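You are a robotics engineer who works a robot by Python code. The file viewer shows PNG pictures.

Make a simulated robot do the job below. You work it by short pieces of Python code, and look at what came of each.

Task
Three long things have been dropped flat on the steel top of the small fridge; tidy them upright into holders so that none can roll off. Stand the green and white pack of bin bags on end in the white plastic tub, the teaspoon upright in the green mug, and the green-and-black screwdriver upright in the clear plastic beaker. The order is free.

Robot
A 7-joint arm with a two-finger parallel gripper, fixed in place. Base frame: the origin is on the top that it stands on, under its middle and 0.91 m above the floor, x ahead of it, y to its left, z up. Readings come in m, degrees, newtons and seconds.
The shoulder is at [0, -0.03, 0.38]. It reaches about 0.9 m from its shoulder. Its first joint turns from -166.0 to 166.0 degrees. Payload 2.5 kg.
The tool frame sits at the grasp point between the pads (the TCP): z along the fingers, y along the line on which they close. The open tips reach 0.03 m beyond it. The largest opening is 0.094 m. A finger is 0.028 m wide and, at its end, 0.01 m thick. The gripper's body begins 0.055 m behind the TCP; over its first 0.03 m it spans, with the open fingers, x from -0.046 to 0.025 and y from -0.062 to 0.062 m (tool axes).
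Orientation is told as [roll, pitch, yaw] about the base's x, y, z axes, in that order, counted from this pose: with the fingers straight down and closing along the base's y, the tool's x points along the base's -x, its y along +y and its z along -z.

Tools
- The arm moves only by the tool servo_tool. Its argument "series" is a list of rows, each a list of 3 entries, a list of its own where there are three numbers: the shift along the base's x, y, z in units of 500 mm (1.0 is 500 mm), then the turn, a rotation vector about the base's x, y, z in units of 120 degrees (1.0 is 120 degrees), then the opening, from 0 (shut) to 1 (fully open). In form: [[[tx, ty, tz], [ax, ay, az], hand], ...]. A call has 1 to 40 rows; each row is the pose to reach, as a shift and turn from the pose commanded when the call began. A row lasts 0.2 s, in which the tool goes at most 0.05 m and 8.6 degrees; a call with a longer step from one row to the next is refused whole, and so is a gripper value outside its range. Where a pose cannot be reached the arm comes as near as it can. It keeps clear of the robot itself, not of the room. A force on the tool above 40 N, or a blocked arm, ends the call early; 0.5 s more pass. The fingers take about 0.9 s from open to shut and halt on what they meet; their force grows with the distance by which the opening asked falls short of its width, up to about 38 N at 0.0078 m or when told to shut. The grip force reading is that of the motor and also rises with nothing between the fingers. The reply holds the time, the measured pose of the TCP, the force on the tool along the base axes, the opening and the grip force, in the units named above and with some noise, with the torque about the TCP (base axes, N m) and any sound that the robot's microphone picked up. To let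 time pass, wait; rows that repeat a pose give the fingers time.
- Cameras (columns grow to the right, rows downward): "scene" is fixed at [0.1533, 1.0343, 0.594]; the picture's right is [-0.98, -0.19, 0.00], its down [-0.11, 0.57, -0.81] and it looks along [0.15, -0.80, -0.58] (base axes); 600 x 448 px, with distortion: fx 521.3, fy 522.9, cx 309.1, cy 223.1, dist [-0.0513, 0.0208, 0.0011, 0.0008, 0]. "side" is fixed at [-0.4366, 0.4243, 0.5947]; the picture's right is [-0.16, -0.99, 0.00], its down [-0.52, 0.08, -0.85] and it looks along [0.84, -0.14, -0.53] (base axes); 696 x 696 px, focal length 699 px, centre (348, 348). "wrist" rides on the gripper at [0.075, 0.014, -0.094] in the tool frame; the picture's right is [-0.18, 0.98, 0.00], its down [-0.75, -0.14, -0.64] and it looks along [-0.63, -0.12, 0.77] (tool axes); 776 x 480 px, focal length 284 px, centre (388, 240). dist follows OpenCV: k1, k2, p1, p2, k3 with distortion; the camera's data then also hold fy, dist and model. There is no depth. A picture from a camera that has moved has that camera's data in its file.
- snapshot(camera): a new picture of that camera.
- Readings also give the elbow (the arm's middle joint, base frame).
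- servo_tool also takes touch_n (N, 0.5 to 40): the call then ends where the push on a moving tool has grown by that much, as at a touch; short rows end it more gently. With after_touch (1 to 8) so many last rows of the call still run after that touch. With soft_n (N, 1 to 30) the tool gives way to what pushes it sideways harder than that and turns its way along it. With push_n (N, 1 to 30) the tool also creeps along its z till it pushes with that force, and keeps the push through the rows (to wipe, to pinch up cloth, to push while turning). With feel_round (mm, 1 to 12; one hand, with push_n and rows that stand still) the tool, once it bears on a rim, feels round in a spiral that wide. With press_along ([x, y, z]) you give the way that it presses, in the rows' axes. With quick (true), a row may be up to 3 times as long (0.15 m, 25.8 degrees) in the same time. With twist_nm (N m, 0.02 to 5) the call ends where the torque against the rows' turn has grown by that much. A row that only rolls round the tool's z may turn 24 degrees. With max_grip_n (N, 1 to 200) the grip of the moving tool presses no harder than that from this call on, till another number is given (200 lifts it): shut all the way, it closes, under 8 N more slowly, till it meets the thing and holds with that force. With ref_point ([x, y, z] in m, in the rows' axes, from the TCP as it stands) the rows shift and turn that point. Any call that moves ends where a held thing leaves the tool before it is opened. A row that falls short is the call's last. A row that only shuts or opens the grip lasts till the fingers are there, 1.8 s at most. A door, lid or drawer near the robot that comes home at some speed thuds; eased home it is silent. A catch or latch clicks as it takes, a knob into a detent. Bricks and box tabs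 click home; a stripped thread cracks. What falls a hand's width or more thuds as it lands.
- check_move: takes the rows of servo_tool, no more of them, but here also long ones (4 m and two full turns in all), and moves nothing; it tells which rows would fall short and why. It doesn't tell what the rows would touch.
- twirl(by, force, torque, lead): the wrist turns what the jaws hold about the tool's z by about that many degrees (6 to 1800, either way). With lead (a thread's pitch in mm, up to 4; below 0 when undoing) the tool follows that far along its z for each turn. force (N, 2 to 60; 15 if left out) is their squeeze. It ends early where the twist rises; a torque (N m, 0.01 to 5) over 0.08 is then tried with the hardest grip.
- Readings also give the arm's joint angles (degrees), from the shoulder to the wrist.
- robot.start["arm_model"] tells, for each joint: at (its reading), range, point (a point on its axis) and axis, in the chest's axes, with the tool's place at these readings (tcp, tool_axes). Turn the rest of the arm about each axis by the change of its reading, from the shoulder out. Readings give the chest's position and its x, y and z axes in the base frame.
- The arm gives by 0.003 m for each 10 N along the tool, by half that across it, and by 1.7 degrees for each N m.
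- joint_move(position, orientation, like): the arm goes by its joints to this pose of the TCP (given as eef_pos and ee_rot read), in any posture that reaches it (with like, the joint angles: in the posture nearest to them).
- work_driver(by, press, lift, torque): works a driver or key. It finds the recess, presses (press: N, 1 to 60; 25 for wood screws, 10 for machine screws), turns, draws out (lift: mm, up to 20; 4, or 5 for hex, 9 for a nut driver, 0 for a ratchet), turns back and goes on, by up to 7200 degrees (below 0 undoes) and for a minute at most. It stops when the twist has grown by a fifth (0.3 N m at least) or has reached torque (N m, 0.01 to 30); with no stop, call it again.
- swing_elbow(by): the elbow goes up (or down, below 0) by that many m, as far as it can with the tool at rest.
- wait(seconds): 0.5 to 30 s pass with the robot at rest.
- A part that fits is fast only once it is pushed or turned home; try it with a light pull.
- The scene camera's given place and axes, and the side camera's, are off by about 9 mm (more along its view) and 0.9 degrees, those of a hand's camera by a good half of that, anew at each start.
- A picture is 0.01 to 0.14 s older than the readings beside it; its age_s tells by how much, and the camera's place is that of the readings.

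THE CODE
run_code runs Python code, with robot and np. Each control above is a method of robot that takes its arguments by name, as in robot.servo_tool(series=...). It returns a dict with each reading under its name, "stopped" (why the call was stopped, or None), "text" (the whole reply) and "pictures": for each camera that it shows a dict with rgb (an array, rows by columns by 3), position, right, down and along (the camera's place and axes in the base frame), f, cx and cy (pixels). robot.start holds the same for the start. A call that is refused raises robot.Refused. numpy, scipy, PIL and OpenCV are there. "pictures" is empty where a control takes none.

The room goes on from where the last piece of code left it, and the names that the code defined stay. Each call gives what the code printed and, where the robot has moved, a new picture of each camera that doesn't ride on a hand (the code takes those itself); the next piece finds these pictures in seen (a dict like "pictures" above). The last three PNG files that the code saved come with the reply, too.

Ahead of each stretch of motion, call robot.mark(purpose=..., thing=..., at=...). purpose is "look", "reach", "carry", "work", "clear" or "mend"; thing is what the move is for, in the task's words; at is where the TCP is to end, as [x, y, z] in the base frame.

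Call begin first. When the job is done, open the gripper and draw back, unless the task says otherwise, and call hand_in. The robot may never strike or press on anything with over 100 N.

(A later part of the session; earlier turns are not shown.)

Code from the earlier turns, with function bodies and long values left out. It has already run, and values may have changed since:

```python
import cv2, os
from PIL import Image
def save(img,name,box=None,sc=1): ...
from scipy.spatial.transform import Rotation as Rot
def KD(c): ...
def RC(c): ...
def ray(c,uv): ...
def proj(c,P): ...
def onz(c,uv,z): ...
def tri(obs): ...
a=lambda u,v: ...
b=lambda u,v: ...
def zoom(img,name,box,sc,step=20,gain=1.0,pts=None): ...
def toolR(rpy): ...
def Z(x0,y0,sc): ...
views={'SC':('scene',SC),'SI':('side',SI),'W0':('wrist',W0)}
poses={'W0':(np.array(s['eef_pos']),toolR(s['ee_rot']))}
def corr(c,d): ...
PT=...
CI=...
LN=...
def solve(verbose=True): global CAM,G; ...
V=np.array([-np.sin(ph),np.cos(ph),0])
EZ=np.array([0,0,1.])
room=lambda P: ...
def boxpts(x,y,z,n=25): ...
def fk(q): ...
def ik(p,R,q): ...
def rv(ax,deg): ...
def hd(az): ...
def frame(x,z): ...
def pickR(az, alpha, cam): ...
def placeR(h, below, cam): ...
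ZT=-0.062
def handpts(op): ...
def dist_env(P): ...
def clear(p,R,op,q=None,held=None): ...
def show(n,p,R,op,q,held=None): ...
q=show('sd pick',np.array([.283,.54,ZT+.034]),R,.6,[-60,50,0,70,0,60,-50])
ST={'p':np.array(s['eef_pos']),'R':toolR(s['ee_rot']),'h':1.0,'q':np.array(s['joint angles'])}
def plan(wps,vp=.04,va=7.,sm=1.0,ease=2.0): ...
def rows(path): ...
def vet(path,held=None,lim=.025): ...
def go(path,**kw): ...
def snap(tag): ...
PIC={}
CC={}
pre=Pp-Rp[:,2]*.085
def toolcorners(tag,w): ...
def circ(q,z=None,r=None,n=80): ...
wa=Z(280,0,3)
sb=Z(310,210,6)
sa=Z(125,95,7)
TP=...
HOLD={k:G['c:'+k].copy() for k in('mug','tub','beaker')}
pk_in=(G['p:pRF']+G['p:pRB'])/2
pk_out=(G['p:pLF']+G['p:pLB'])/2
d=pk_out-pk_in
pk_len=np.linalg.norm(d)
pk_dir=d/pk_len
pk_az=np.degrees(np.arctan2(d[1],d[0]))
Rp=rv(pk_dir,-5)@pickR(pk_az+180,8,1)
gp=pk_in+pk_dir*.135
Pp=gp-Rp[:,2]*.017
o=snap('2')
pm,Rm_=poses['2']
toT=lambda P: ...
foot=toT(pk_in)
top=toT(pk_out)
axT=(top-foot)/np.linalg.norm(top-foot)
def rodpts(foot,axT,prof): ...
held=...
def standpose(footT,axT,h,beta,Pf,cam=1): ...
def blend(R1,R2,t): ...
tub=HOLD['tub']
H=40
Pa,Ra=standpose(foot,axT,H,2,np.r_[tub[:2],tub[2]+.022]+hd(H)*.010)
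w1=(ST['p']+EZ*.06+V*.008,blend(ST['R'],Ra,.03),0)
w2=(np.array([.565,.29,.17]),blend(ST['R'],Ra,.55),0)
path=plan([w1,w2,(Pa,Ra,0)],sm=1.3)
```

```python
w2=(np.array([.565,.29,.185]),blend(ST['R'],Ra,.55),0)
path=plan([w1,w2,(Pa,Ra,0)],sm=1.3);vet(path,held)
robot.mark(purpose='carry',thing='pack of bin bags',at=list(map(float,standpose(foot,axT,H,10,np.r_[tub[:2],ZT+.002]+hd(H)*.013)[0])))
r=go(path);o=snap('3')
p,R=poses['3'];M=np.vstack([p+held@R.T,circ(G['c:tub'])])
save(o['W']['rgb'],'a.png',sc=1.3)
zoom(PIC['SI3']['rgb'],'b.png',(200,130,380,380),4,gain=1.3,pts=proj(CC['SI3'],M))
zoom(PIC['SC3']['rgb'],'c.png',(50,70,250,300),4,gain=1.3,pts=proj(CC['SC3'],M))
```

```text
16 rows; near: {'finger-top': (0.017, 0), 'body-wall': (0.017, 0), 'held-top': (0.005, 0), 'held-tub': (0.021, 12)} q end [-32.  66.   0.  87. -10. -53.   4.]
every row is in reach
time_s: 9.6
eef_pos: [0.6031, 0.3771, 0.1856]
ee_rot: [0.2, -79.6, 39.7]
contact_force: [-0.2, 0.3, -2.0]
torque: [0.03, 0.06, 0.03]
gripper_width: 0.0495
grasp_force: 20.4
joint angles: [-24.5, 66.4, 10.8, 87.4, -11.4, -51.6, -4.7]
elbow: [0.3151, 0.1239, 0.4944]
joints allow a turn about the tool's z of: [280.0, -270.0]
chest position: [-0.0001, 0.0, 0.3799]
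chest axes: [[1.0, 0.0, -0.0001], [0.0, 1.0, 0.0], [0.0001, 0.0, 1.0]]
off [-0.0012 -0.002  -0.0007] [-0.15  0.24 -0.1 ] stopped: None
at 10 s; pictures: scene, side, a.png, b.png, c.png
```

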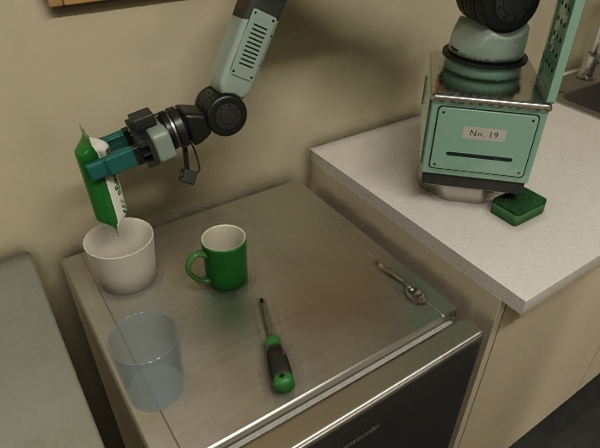

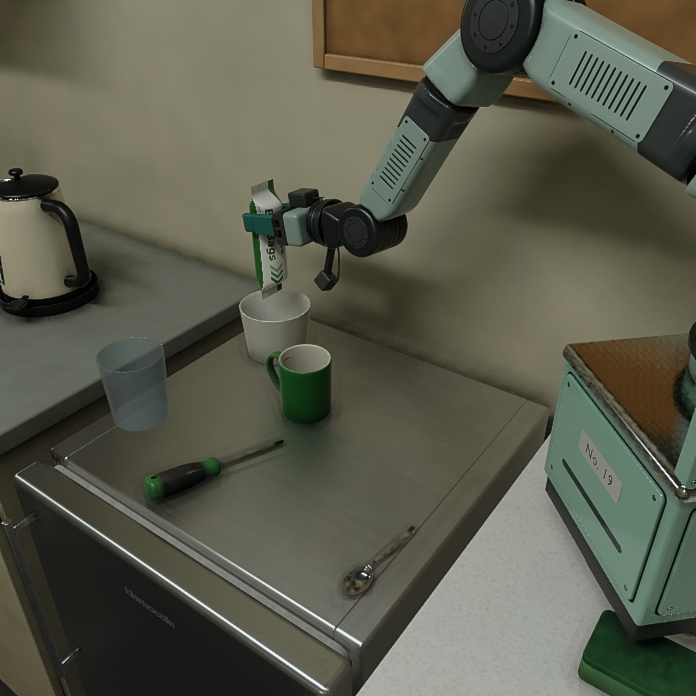

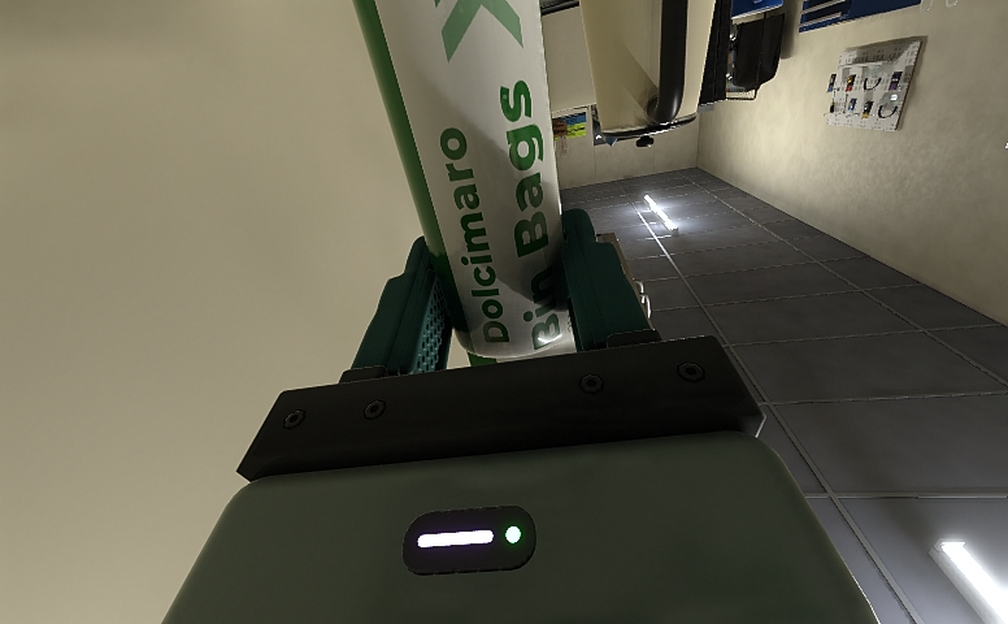

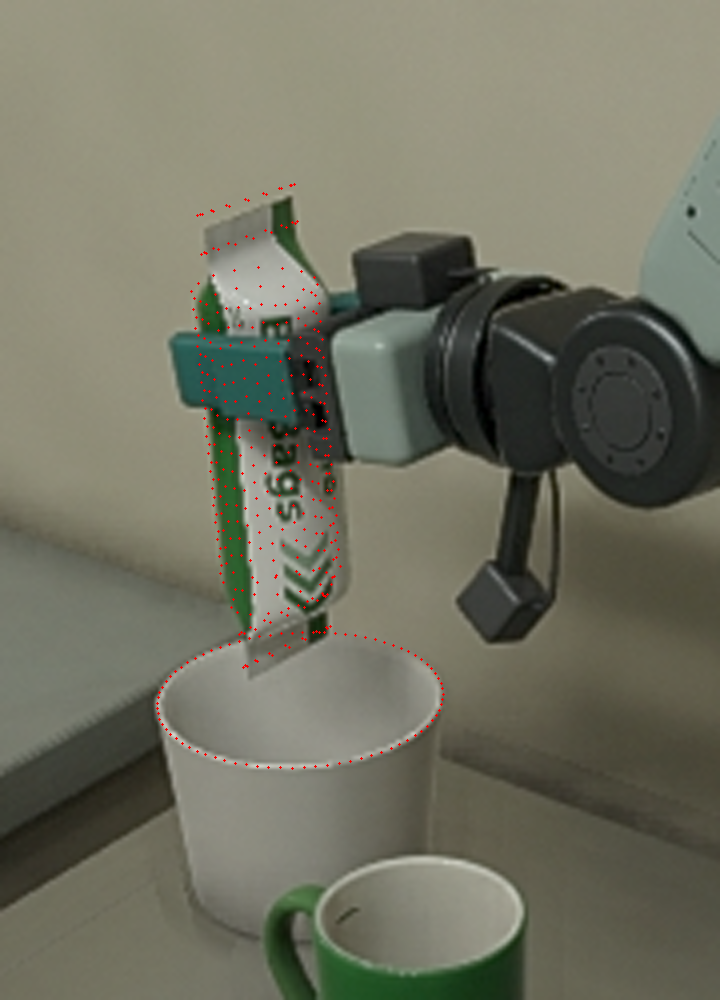

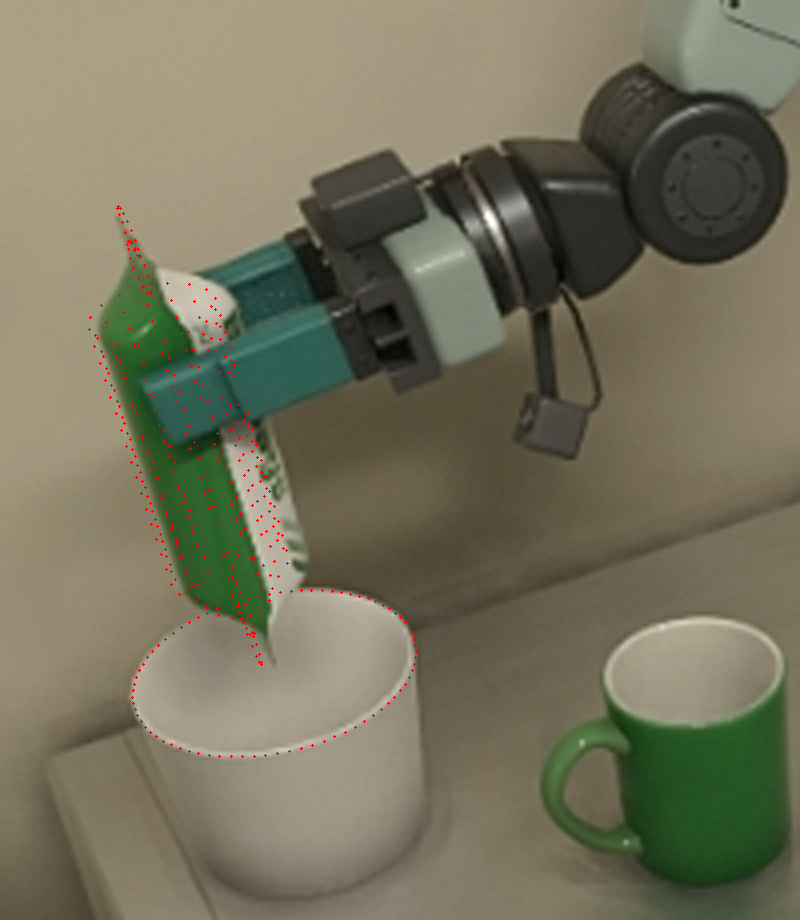

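```python
zoom(PIC['SI3']['rgb'],'b.png',(235,170,315,310),8,gain=1.2)
zoom(PIC['SC3']['rgb'],'c.png',(65,115,155,245),8,gain=1.2,pts=proj(CC['SC3'],toolcorners('3',.0495)))
sb=Z(200,130,4);sa=Z(50,70,4)
p,R=poses['3']
for n,u1,u2 in(('foot near',sb(248,680),sa(275,666)),('top far',sb(293,196),sa(121,212))):
    P,e=tri([(CC['SI3'],u1),(CC['SC3'],u2)]);print(n,P,e,(P-p)@R)
print(foot,top)
```

```text
foot near [0.5922 0.4028 0.0466] [0.0009, 0.0009] [0.1353 0.0266 0.0331]
top far [0.634  0.3716 0.2357] [0.0011, 0.0011] [-0.0529 -0.024   0.0108]
[0.1317 0.     0.0377] [-0.0559  0.      0.011 ]
at 10 s; pictures: b.png, c.png
```

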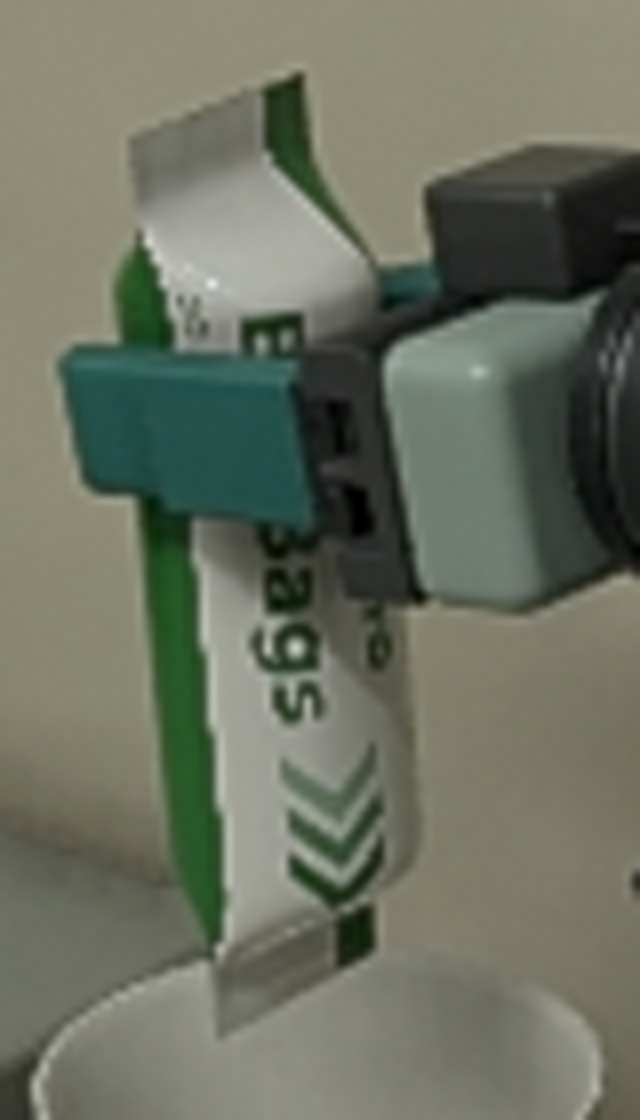

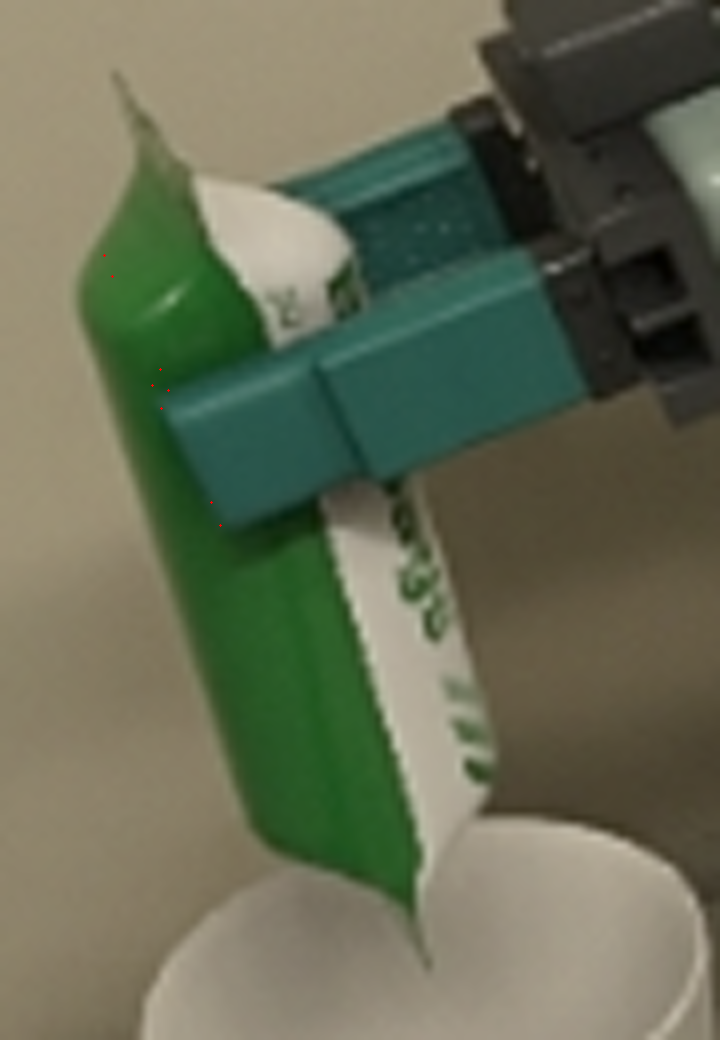

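```python
foot=np.array([.135,0,.035]);top=np.array([-.053,0,.009]);axT=(top-foot)/np.linalg.norm(top-foot)
held=rodpts(foot,axT,[(0,.025,.001),(.015,.025,.002),(.025,.025,.015)]+[(l,.025,.024) for l in np.linspace(.035,.155,41)]+[(.175,.025,.002),(.19,.025,.001)])
OFF=np.array([.001,.002,0])
Pb,Rb=standpose(foot,axT,H,10.3,np.r_[tub[:2],ZT+.012]+hd(H)*.017)
path=plan([(Pb,Rb,0)],vp=.02,sm=0);vet(path,held)
print({k:round(v,4) for k,v in clear(Pb-EZ*.010,Rb,.53,None,held).items() if v<.025})
path=plan([(Pb+OFF,Rb,0)],vp=.02,sm=0)
r=go(path)
if not r['stopped']:
    path=[(ST['p']-EZ*d,Rb,0) for d in np.arange(.002,.0161,.002)]
    r=go(path,touch_n=1.5)
o=snap('4');p,R=poses['4'];print('foot',p+R@foot)
M=np.vstack([circ(G['c:tub'])])
zoom(PIC['SI4']['rgb'],'b.png',(200,200,380,400),5,gain=1.3,pts=proj(CC['SI4'],M))
zoom(PIC['SC4']['rgb'],'c.png',(50,130,250,310),5,gain=1.3,pts=proj(CC['SC4'],M))
```

```text
8 rows; near: {'held-tub': (0.002, 7), 'cam-tub': (0.02, 7), 'held-top': (0.012, 7)} q end [-32.  79.   0.  70. -11. -41.   6.]
every row is in reach
{'cam-tub': np.float64(0.0166), 'held-top': np.float64(0.0018), 'held-tub': np.float64(0.0006)}
time_s: 11.5
eef_pos: [0.6279, 0.3979, 0.0895]
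ee_rot: [1.0, -71.9, 39.2]
contact_force: [-0.2, 0.2, -2.6]
torque: [-0.01, 0.04, 0.0]
gripper_width: 0.0495
grasp_force: 20.1
joint angles: [-26.5, 79.9, 10.3, 69.3, -12.5, -39.6, -3.4]
elbow: [0.3265, 0.1421, 0.4091]
joints allow a turn about the tool's z of: [280.0, -230.0]
chest position: [-0.0001, 0.0, 0.3799]
chest axes: [[1.0, 0.0, -0.0001], [0.0, 1.0, 0.0], [0.0001, 0.0, 1.0]]
off [-0.0003 -0.0024  0.0003] [0.29 0.14 0.15] stopped: None
time_s: 13.0
eef_pos: [0.6273, 0.3997, 0.0839]
ee_rot: [0.9, -71.9, 39.3]
contact_force: [-1.1, -0.7, -0.2]
torque: [-0.03, 0.02, 0.02]
gripper_width: 0.0495
grasp_force: 20.6
joint angles: [-26.5, 80.9, 10.2, 68.3, -12.6, -39.7, -3.4]
elbow: [0.325, 0.1387, 0.4037]
joints allow a turn about the tool's z of: [280.0, -230.0]
chest position: [-0.0001, 0.0, 0.3799]
chest axes: [[1.0, 0.0, 0.0], [0.0, 1.0, 0.0], [0.0, 0.0, 1.0]]
stopped in row 5: the force on the tool changed by as much as was asked; the commanded pose now lies on the row's line, as far along as the tool got
off [-0.0009 -0.0006  0.0107] [0.26 0.12 0.16] stopped: stopped in row 5: the force on the tool changed by as much as was asked; the commanded pose now lies on the row's line, as far along as the tool got
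foot [ 0.6202  0.3946 -0.0553]
at 13 s; pictures: scene, side, b.png, c.png
```

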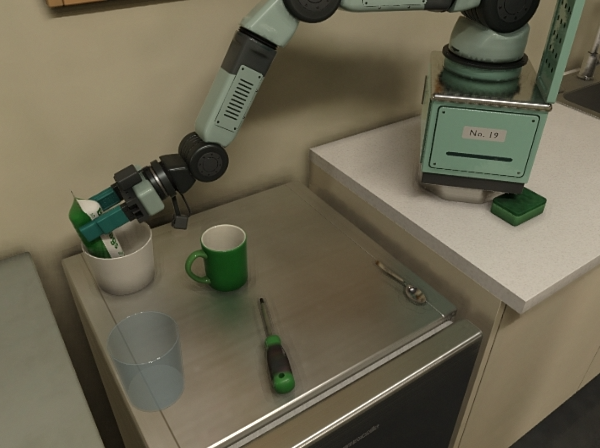

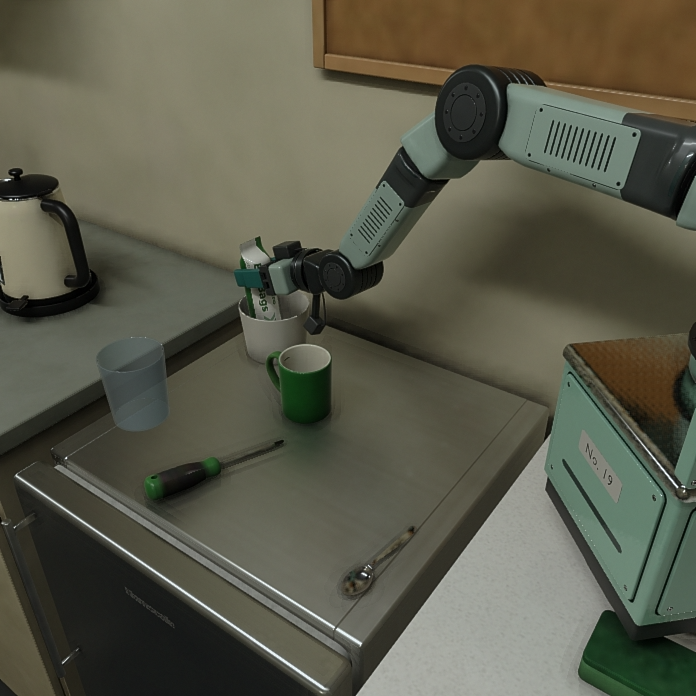

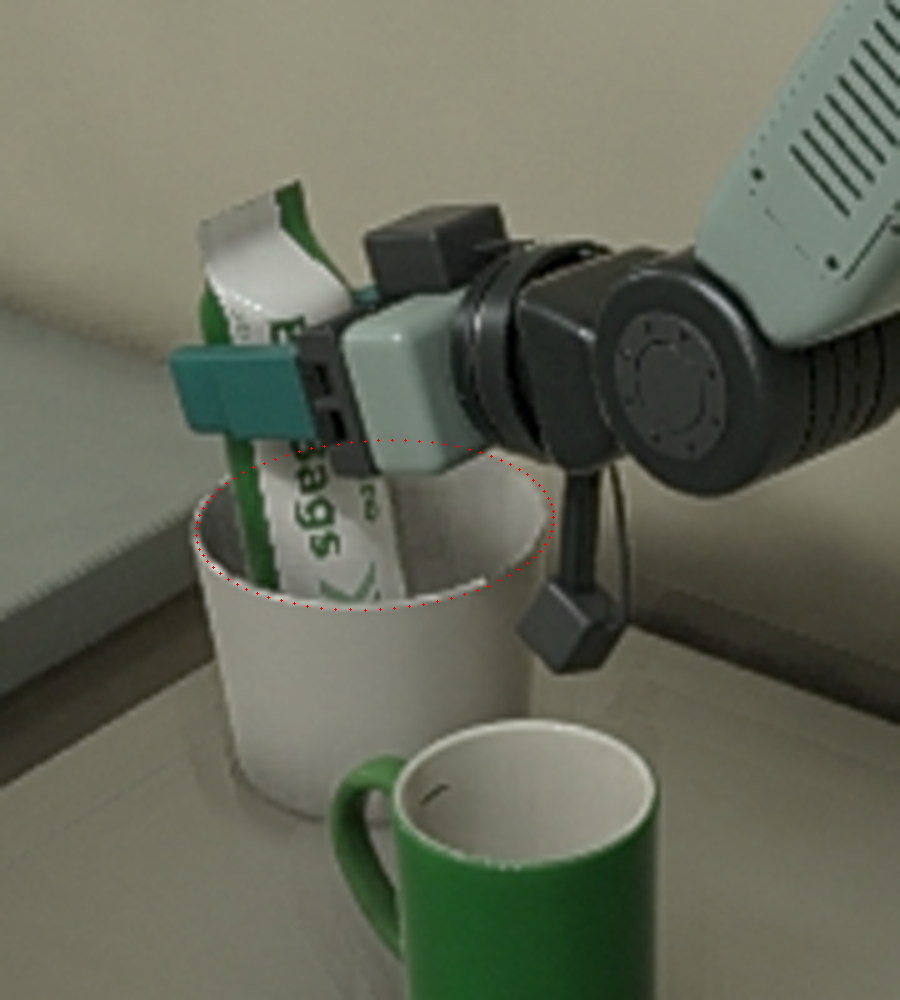

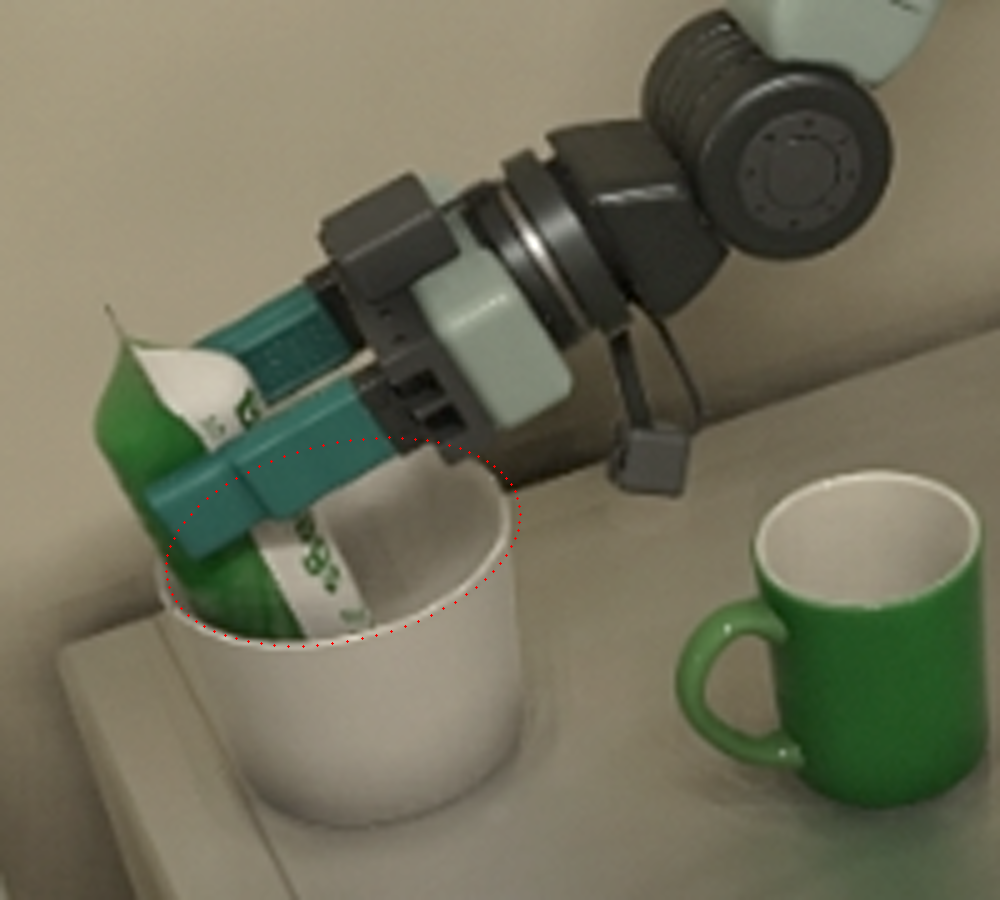

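```python
def pair(k1,k2,box,sc,name,gain=1.4):
    ims=[]
    for k in(k1,k2):
        im=np.asarray(PIC[k]['rgb'])[box[1]:box[3],box[0]:box[2]];im=np.clip(255*(im/255.)**(1/gain),0,255).astype(np.uint8)
        im=cv2.resize(im,None,fx=sc,fy=sc,interpolation=cv2.INTER_CUBIC)
        for P in OV:
            q=(proj(CC[k],P)[0]-box[:2]+.5)*sc-.5;cv2.circle(im,(int(round(q[0])),int(round(q[1]))),1,(255,0,0),-1)
        ims.append(im)
    Image.fromarray(np.hstack(ims)).save(name)
OV=np.vstack([circ(G['c:tub'],n=50),circ(G['c:tub'],G['zt'][0]+.002,G['c:tub'][4],n=50)])
pair('SC3','SC4',(75,205,165,305),8,'a.png');pair('SI3','SI4',(230,280,320,370),8,'b.png')
```

```text
at 13 s; pictures: a.png, b.png
```

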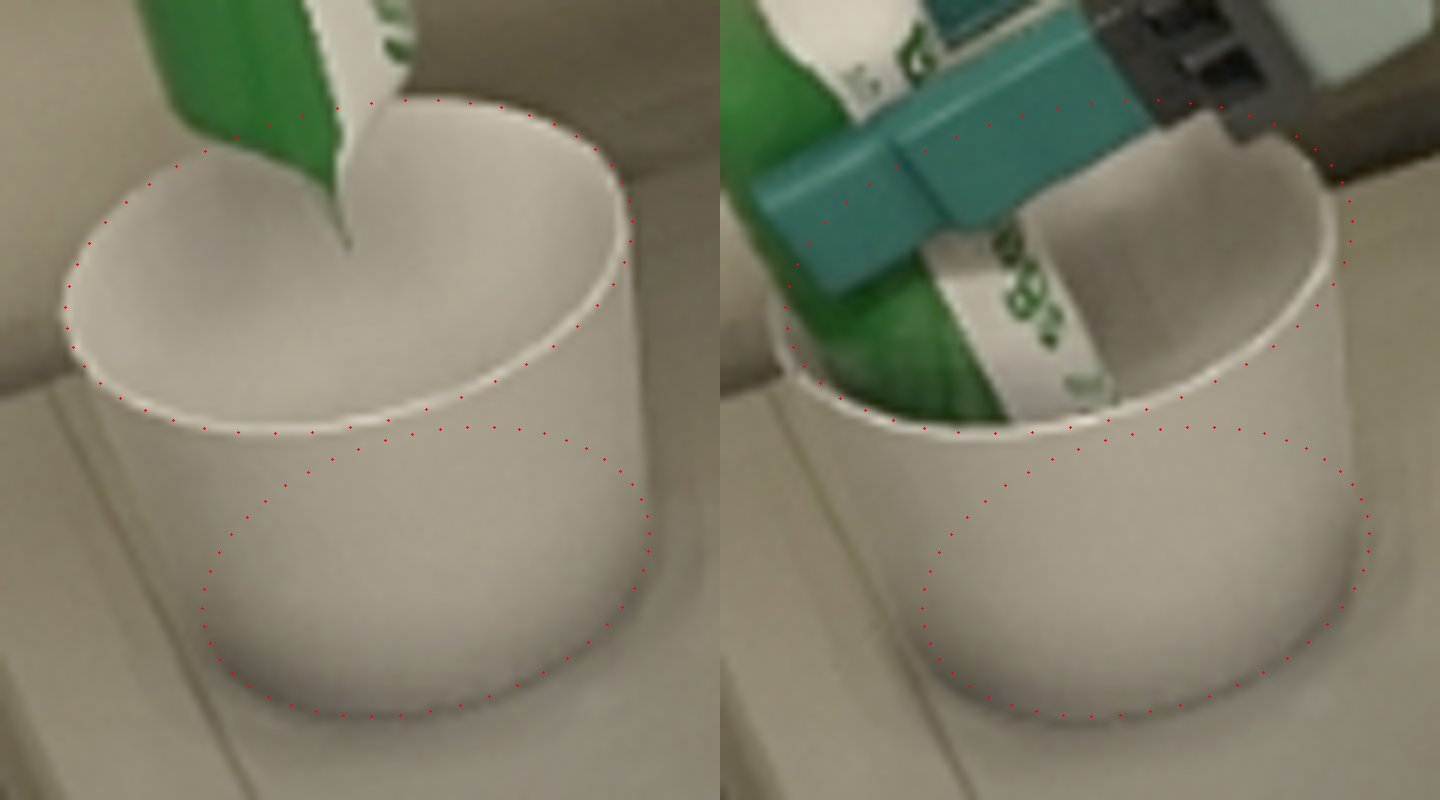

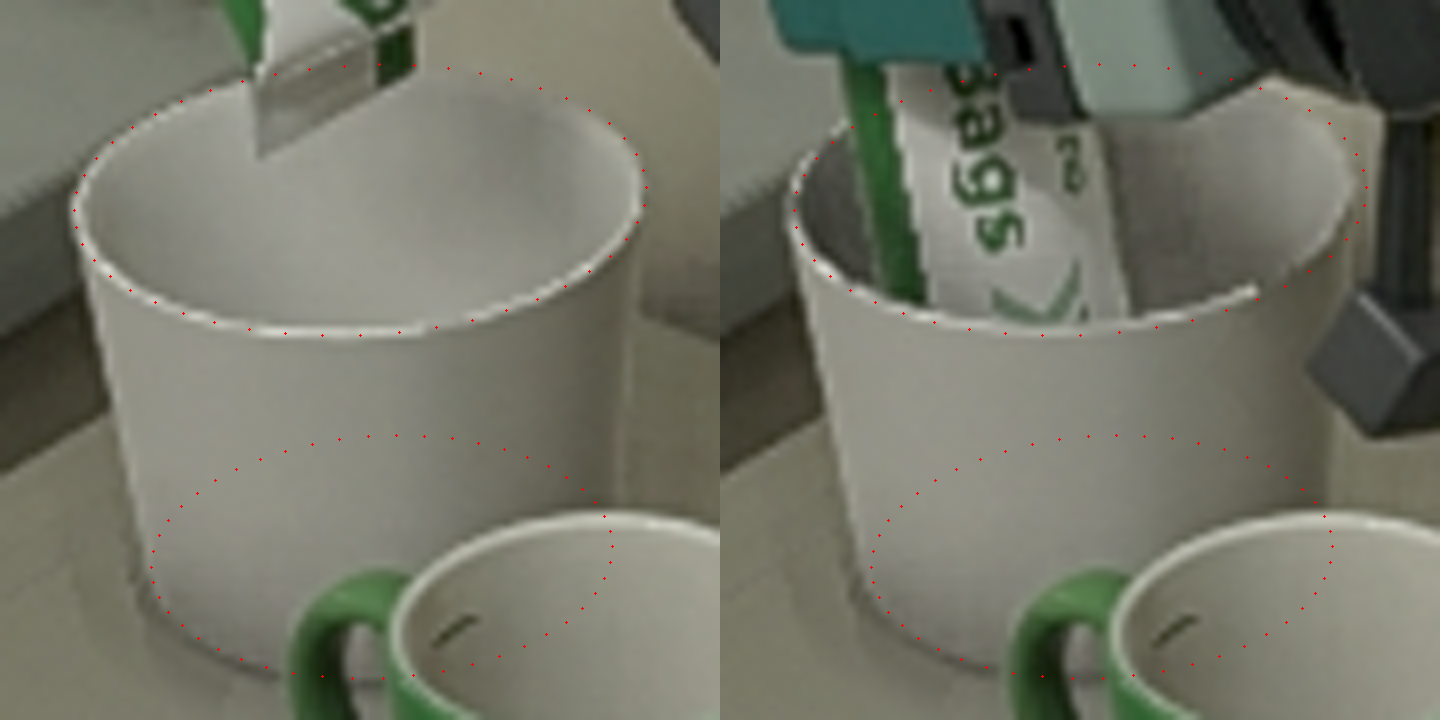

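```python
robot.mark(purpose='clear',thing='pack of bin bags',at=list(map(float,ST['p']-Rb[:,2]*.06+EZ*.01)))
r=go([(ST['p'],ST['R'],.78)]);o=snap('5')
OV=circ(G['c:tub'],n=40)
pair('SC4','SC5',(55,175,175,305),6,'a.png');pair('SI4','SI5',(220,225,340,370),6,'b.png')
```

```text
time_s: 13.5
eef_pos: [0.6274, 0.3997, 0.0841]
ee_rot: [0.9, -71.9, 39.3]
contact_force: [-0.1, 0.9, 0.4]
mean force: [-0.36, 0.25, -0.29]
torque: [0.0, -0.01, -0.02]
gripper_width: 0.0735
grasp_force: 0.0
joint angles: [-26.5, 80.9, 10.2, 68.3, -12.6, -39.7, -3.4]
elbow: [0.325, 0.1387, 0.4037]
joints allow a turn about the tool's z of: [280.0, -230.0]
chest position: [-0.0001, 0.0, 0.3799]
chest axes: [[1.0, 0.0, 0.0], [0.0, 1.0, 0.0], [0.0, 0.0, 1.0]]
off [0.0001 0.     0.0002] [0. 0. 0.] stopped: None
at 14 s; pictures: scene, side, a.png, b.png
```

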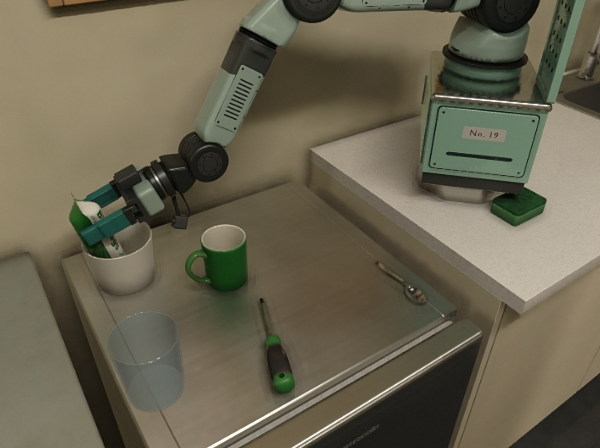

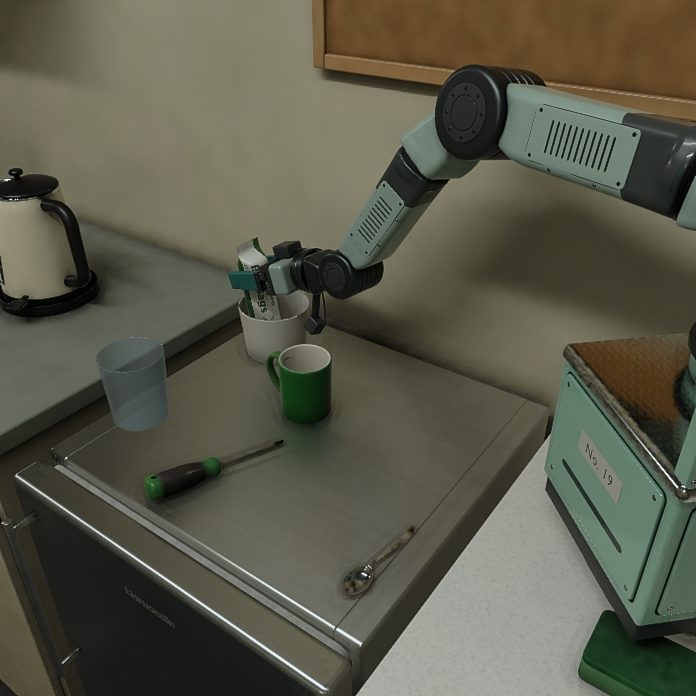

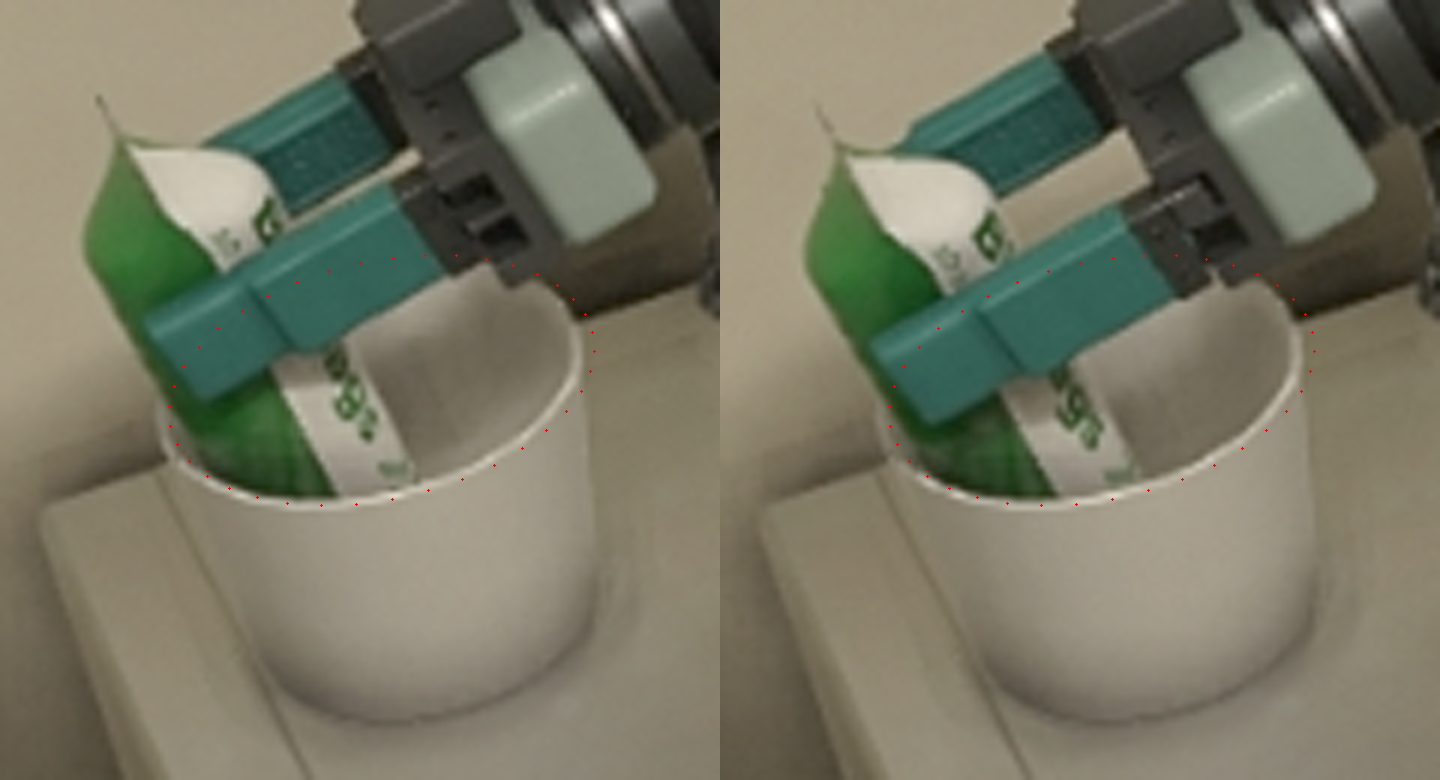

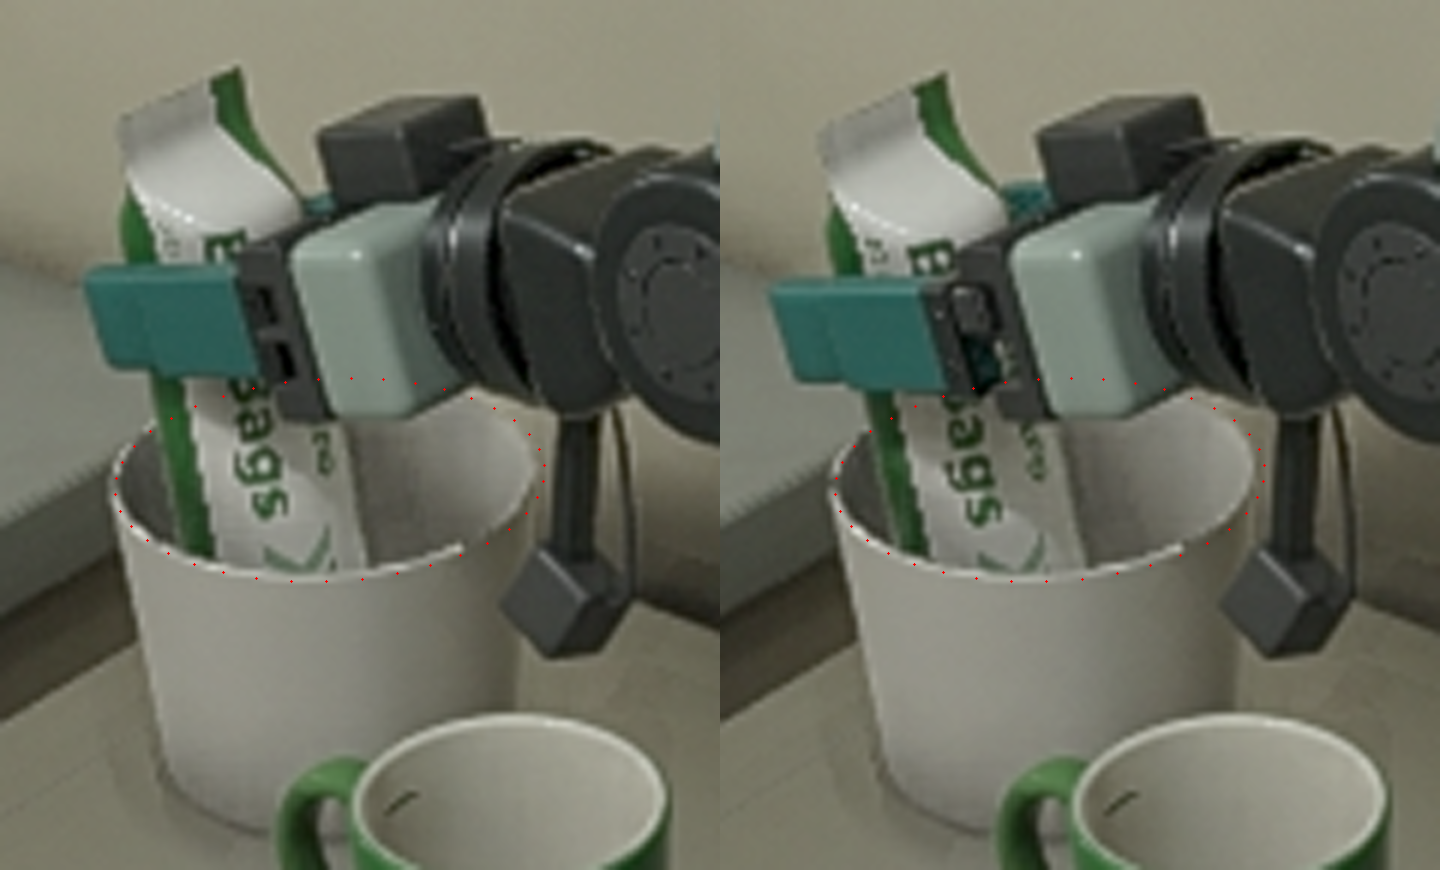

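```python
HOLD['tub'][:2]+=hd(H)*.003
p,R=poses['4'];OBS={'pack':p+held[::3]@R.T-EZ*.002}
from scipy.spatial import cKDTree
_de=dist_env
def dist_env(P):
    d=_de(P)
    for k,Q in OBS.items(): d[k]=cKDTree(Q).query(P)[0].min()
    return d
sp_end=G['p:spoon end'];d=G['p:spoon tip']-sp_end;d[2]=0;sp_len=np.linalg.norm(d);sp_dir=d/sp_len;sp_az=np.degrees(np.arctan2(d[1],d[0]));print(sp_len,sp_az)
Rs=pickR(sp_az,10,-1)
Ps=np.r_[(sp_end+sp_dir*.021)[:2],ZT+.0035]-Rs[:,2]*.03
pre=Ps+EZ*.045
back=ST['p']-ST['R'][:,2]*.07+EZ*.025
pathA=plan([(back,ST['R'],.78),(np.array([.39,.32,.16]),blend(ST['R'],Rs,.45),.55),(pre+EZ*.05+np.array([.03,0,0]),blend(ST['R'],Rs,.92),.35),(pre,Rs,.32)],sm=1.2)
vet(pathA,lim=.04)
q=ST['q']
for p,R,h in pathA: q,e=ik(p,R,q);print(p.round(3),q.round(0))
```

```text
Traceback (most recent call last):
  File "code18", line 2, in <module>
    HOLD['tub'][:2]+=hd(H)*.003
ValueError: operands could not be broadcast together with shapes (2,) (3,) (2,)
at 14 s; pictures: none, as the robot has not moved
```

```python
HOLD['tub'][:2]+=hd(H)[:2]*.003
p,R=poses['4'];OBS={'pack':p+held[::3]@R.T-EZ*.002}
from scipy.spatial import cKDTree
_de=dist_env
def dist_env(P):
    d=_de(P)
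    for k,Q in OBS.items(): d[k]=cKDTree(Q).query(P)[0].min()
    return d
sp_end=G['p:spoon end'];d=G['p:spoon tip']-sp_end;d[2]=0;sp_len=np.linalg.norm(d);sp_dir=d/sp_len;sp_az=np.degrees(np.arctan2(d[1],d[0]));print(sp_len,sp_az)
Rs=pickR(sp_az,10,-1)
Ps=np.r_[(sp_end+sp_dir*.021)[:2],ZT+.0035]-Rs[:,2]*.03
pre=Ps+EZ*.045
back=ST['p']-ST['R'][:,2]*.07+EZ*.025
pathA=plan([(back,ST['R'],.78),(np.array([.39,.32,.16]),blend(ST['R'],Rs,.45),.55),(pre+EZ*.05+np.array([.03,0,0]),blend(ST['R'],Rs,.92),.35),(pre,Rs,.32)],sm=1.2)
vet(pathA,lim=.04)
q=ST['q']
for p,R,h in pathA: q,e=ik(p,R,q);print(p.round(3),q.round(0))
```

```text
0.1380100493012939 132.2627428050461
20 rows; near: {'finger-tub': (0.037, 0), 'finger-pack': (0.011, 0), 'cam-mug': (0.024, 1), 'cam-tub': (0.029, 0)} q end [-57.  58.  -2. 132. -44. -17. -33.]
every row is in reach
[0.621 0.395 0.089] [-30.  79.   4.  72. -12. -42.   2.]
[0.602 0.381 0.104] [-31.  74.   2.  80. -12. -46.   4.]
[0.577 0.365 0.121] [-31.  69.   1.  89. -13. -49.   3.]
[0.551 0.354 0.132] [-31.  65.  -0.  97. -17. -51.   3.]
[0.525 0.347 0.138] [-31.  61.  -0. 102. -21. -50.   1.]
[0.499 0.342 0.143] [-31.  58.  -1. 107. -26. -49.  -1.]
[0.473 0.336 0.147] [-31.  55.  -1. 111. -31. -46.  -2.]
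[0.446 0.331 0.151] [-31.  52.  -0. 115. -36. -43.  -4.]
[0.42  0.325 0.153] [-32.  49.  -0. 118. -40. -40.  -5.]
[0.393 0.319 0.152] [-32.  47.  -0. 121. -44. -37.  -6.]
[0.365 0.311 0.146] [-33.  46.  -0. 124. -48. -35.  -8.]
[0.338 0.303 0.136] [-35.  45.  -0. 126. -51. -32. -10.]
[0.31  0.294 0.123] [-36.  45.  -0. 128. -52. -30. -13.]
[0.282 0.284 0.111] [-39.  45.  -1. 131. -53. -27. -16.]
[0.254 0.275 0.098] [-41.  46.  -1. 132. -53. -25. -19.]
[0.226 0.267 0.084] [-45.  47.  -1. 134. -52. -22. -23.]
[0.2   0.259 0.067] [-49.  50.  -2. 135. -50. -20. -26.]
[0.176 0.255 0.044] [-53.  53.  -2. 134. -47. -18. -30.]
[0.159 0.253 0.023] [-56.  57.  -2. 133. -45. -17. -32.]
[0.153 0.252 0.016] [-57.  58.  -2. 132. -44. -17. -33.]
at 14 s; pictures: scene, side
```

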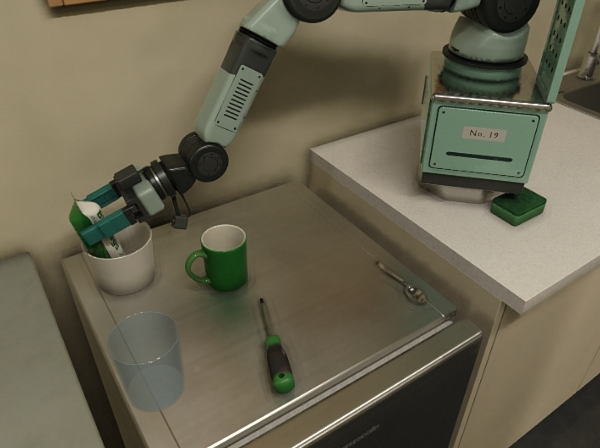

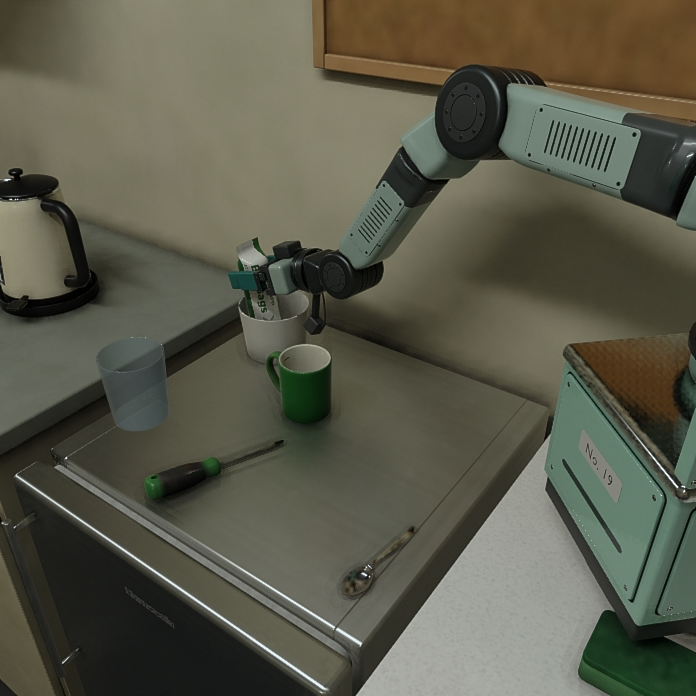

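```python
back=ST['p']-ST['R'][:,2]*.06+EZ*.018
r=go(plan([(back,ST['R'],.78)],vp=.035,ease=1.5))
pathA=plan([(np.array([.40,.32,.15]),blend(ST['R'],Rs,.45),.55),(pre+EZ*.05+np.array([.03,0,0]),blend(ST['R'],Rs,.92),.35),(pre,Rs,.32)],sm=1.2)
vet(pathA,lim=.04)
robot.mark(purpose='reach',thing='teaspoon',at=list(map(float,Ps)))
r=go(pathA);o=snap('6')
M=np.vstack([toolcorners('6',r['gripper_width']),[G['p:'+k] for k in('spoon end','spoon tip','spoon neck','seamF')]])
zoom(PIC['W6']['rgb'],'a.png',(240,40,540,300),4,gain=1.2,pts=proj(CC['W6'],M))
zoom(PIC['SI6']['rgb'],'b.png',(320,430,480,610),6,gain=1.3,pts=proj(CC['SI6'],M))
zoom(PIC['SC6']['rgb'],'c.png',(350,200,460,320),8,gain=1.3,pts=proj(CC['SC6'],M))
```

```text
time_s: 14.7
eef_pos: [0.5829, 0.3643, 0.1215]
ee_rot: [0.9, -71.9, 39.3]
contact_force: [0.3, -0.5, -0.3]
torque: [-0.02, -0.01, 0.01]
gripper_width: 0.0735
grasp_force: 0.0
joint angles: [-24.6, 70.3, 10.0, 88.6, -11.2, -49.1, -5.2]
elbow: [0.322, 0.1257, 0.4678]
joints allow a turn about the tool's z of: [280.0, -250.0]
chest position: [-0.0001, 0.0, 0.3799]
chest axes: [[1.0, 0.0, 0.0], [0.0, 1.0, 0.0], [0.0, 0.0, 1.0]]
off [-0.0009  0.0014  0.001 ] [0. 0. 0.] stopped: None
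18 rows; near: {'cam-mug': (0.028, 0)} q end [-57.  58.  -2. 132. -44. -17. -33.]
every row is in reach
time_s: 19.0
eef_pos: [0.153, 0.252, 0.0139]
ee_rot: [-0.2, -9.9, 132.6]
contact_force: [0.2, 0.4, -0.4]
torque: [-0.01, 0.01, 0.01]
gripper_width: 0.0304
grasp_force: 0.2
joint angles: [-57.5, 58.1, -2.2, 132.0, -42.8, -17.0, -34.3]
elbow: [0.1769, 0.2504, 0.5439]
joints allow a turn about the tool's z of: [360.0, -180.0]
chest position: [-0.0001, 0.0, 0.3799]
chest axes: [[1.0, 0.0, 0.0], [0.0, 1.0, 0.0], [0.0, 0.0, 1.0]]
off [-0.0004 -0.     -0.0021] [ 0.06 -0.21  0.3 ] stopped: None
at 19 s; pictures: scene, side, a.png, b.png, c.png
```

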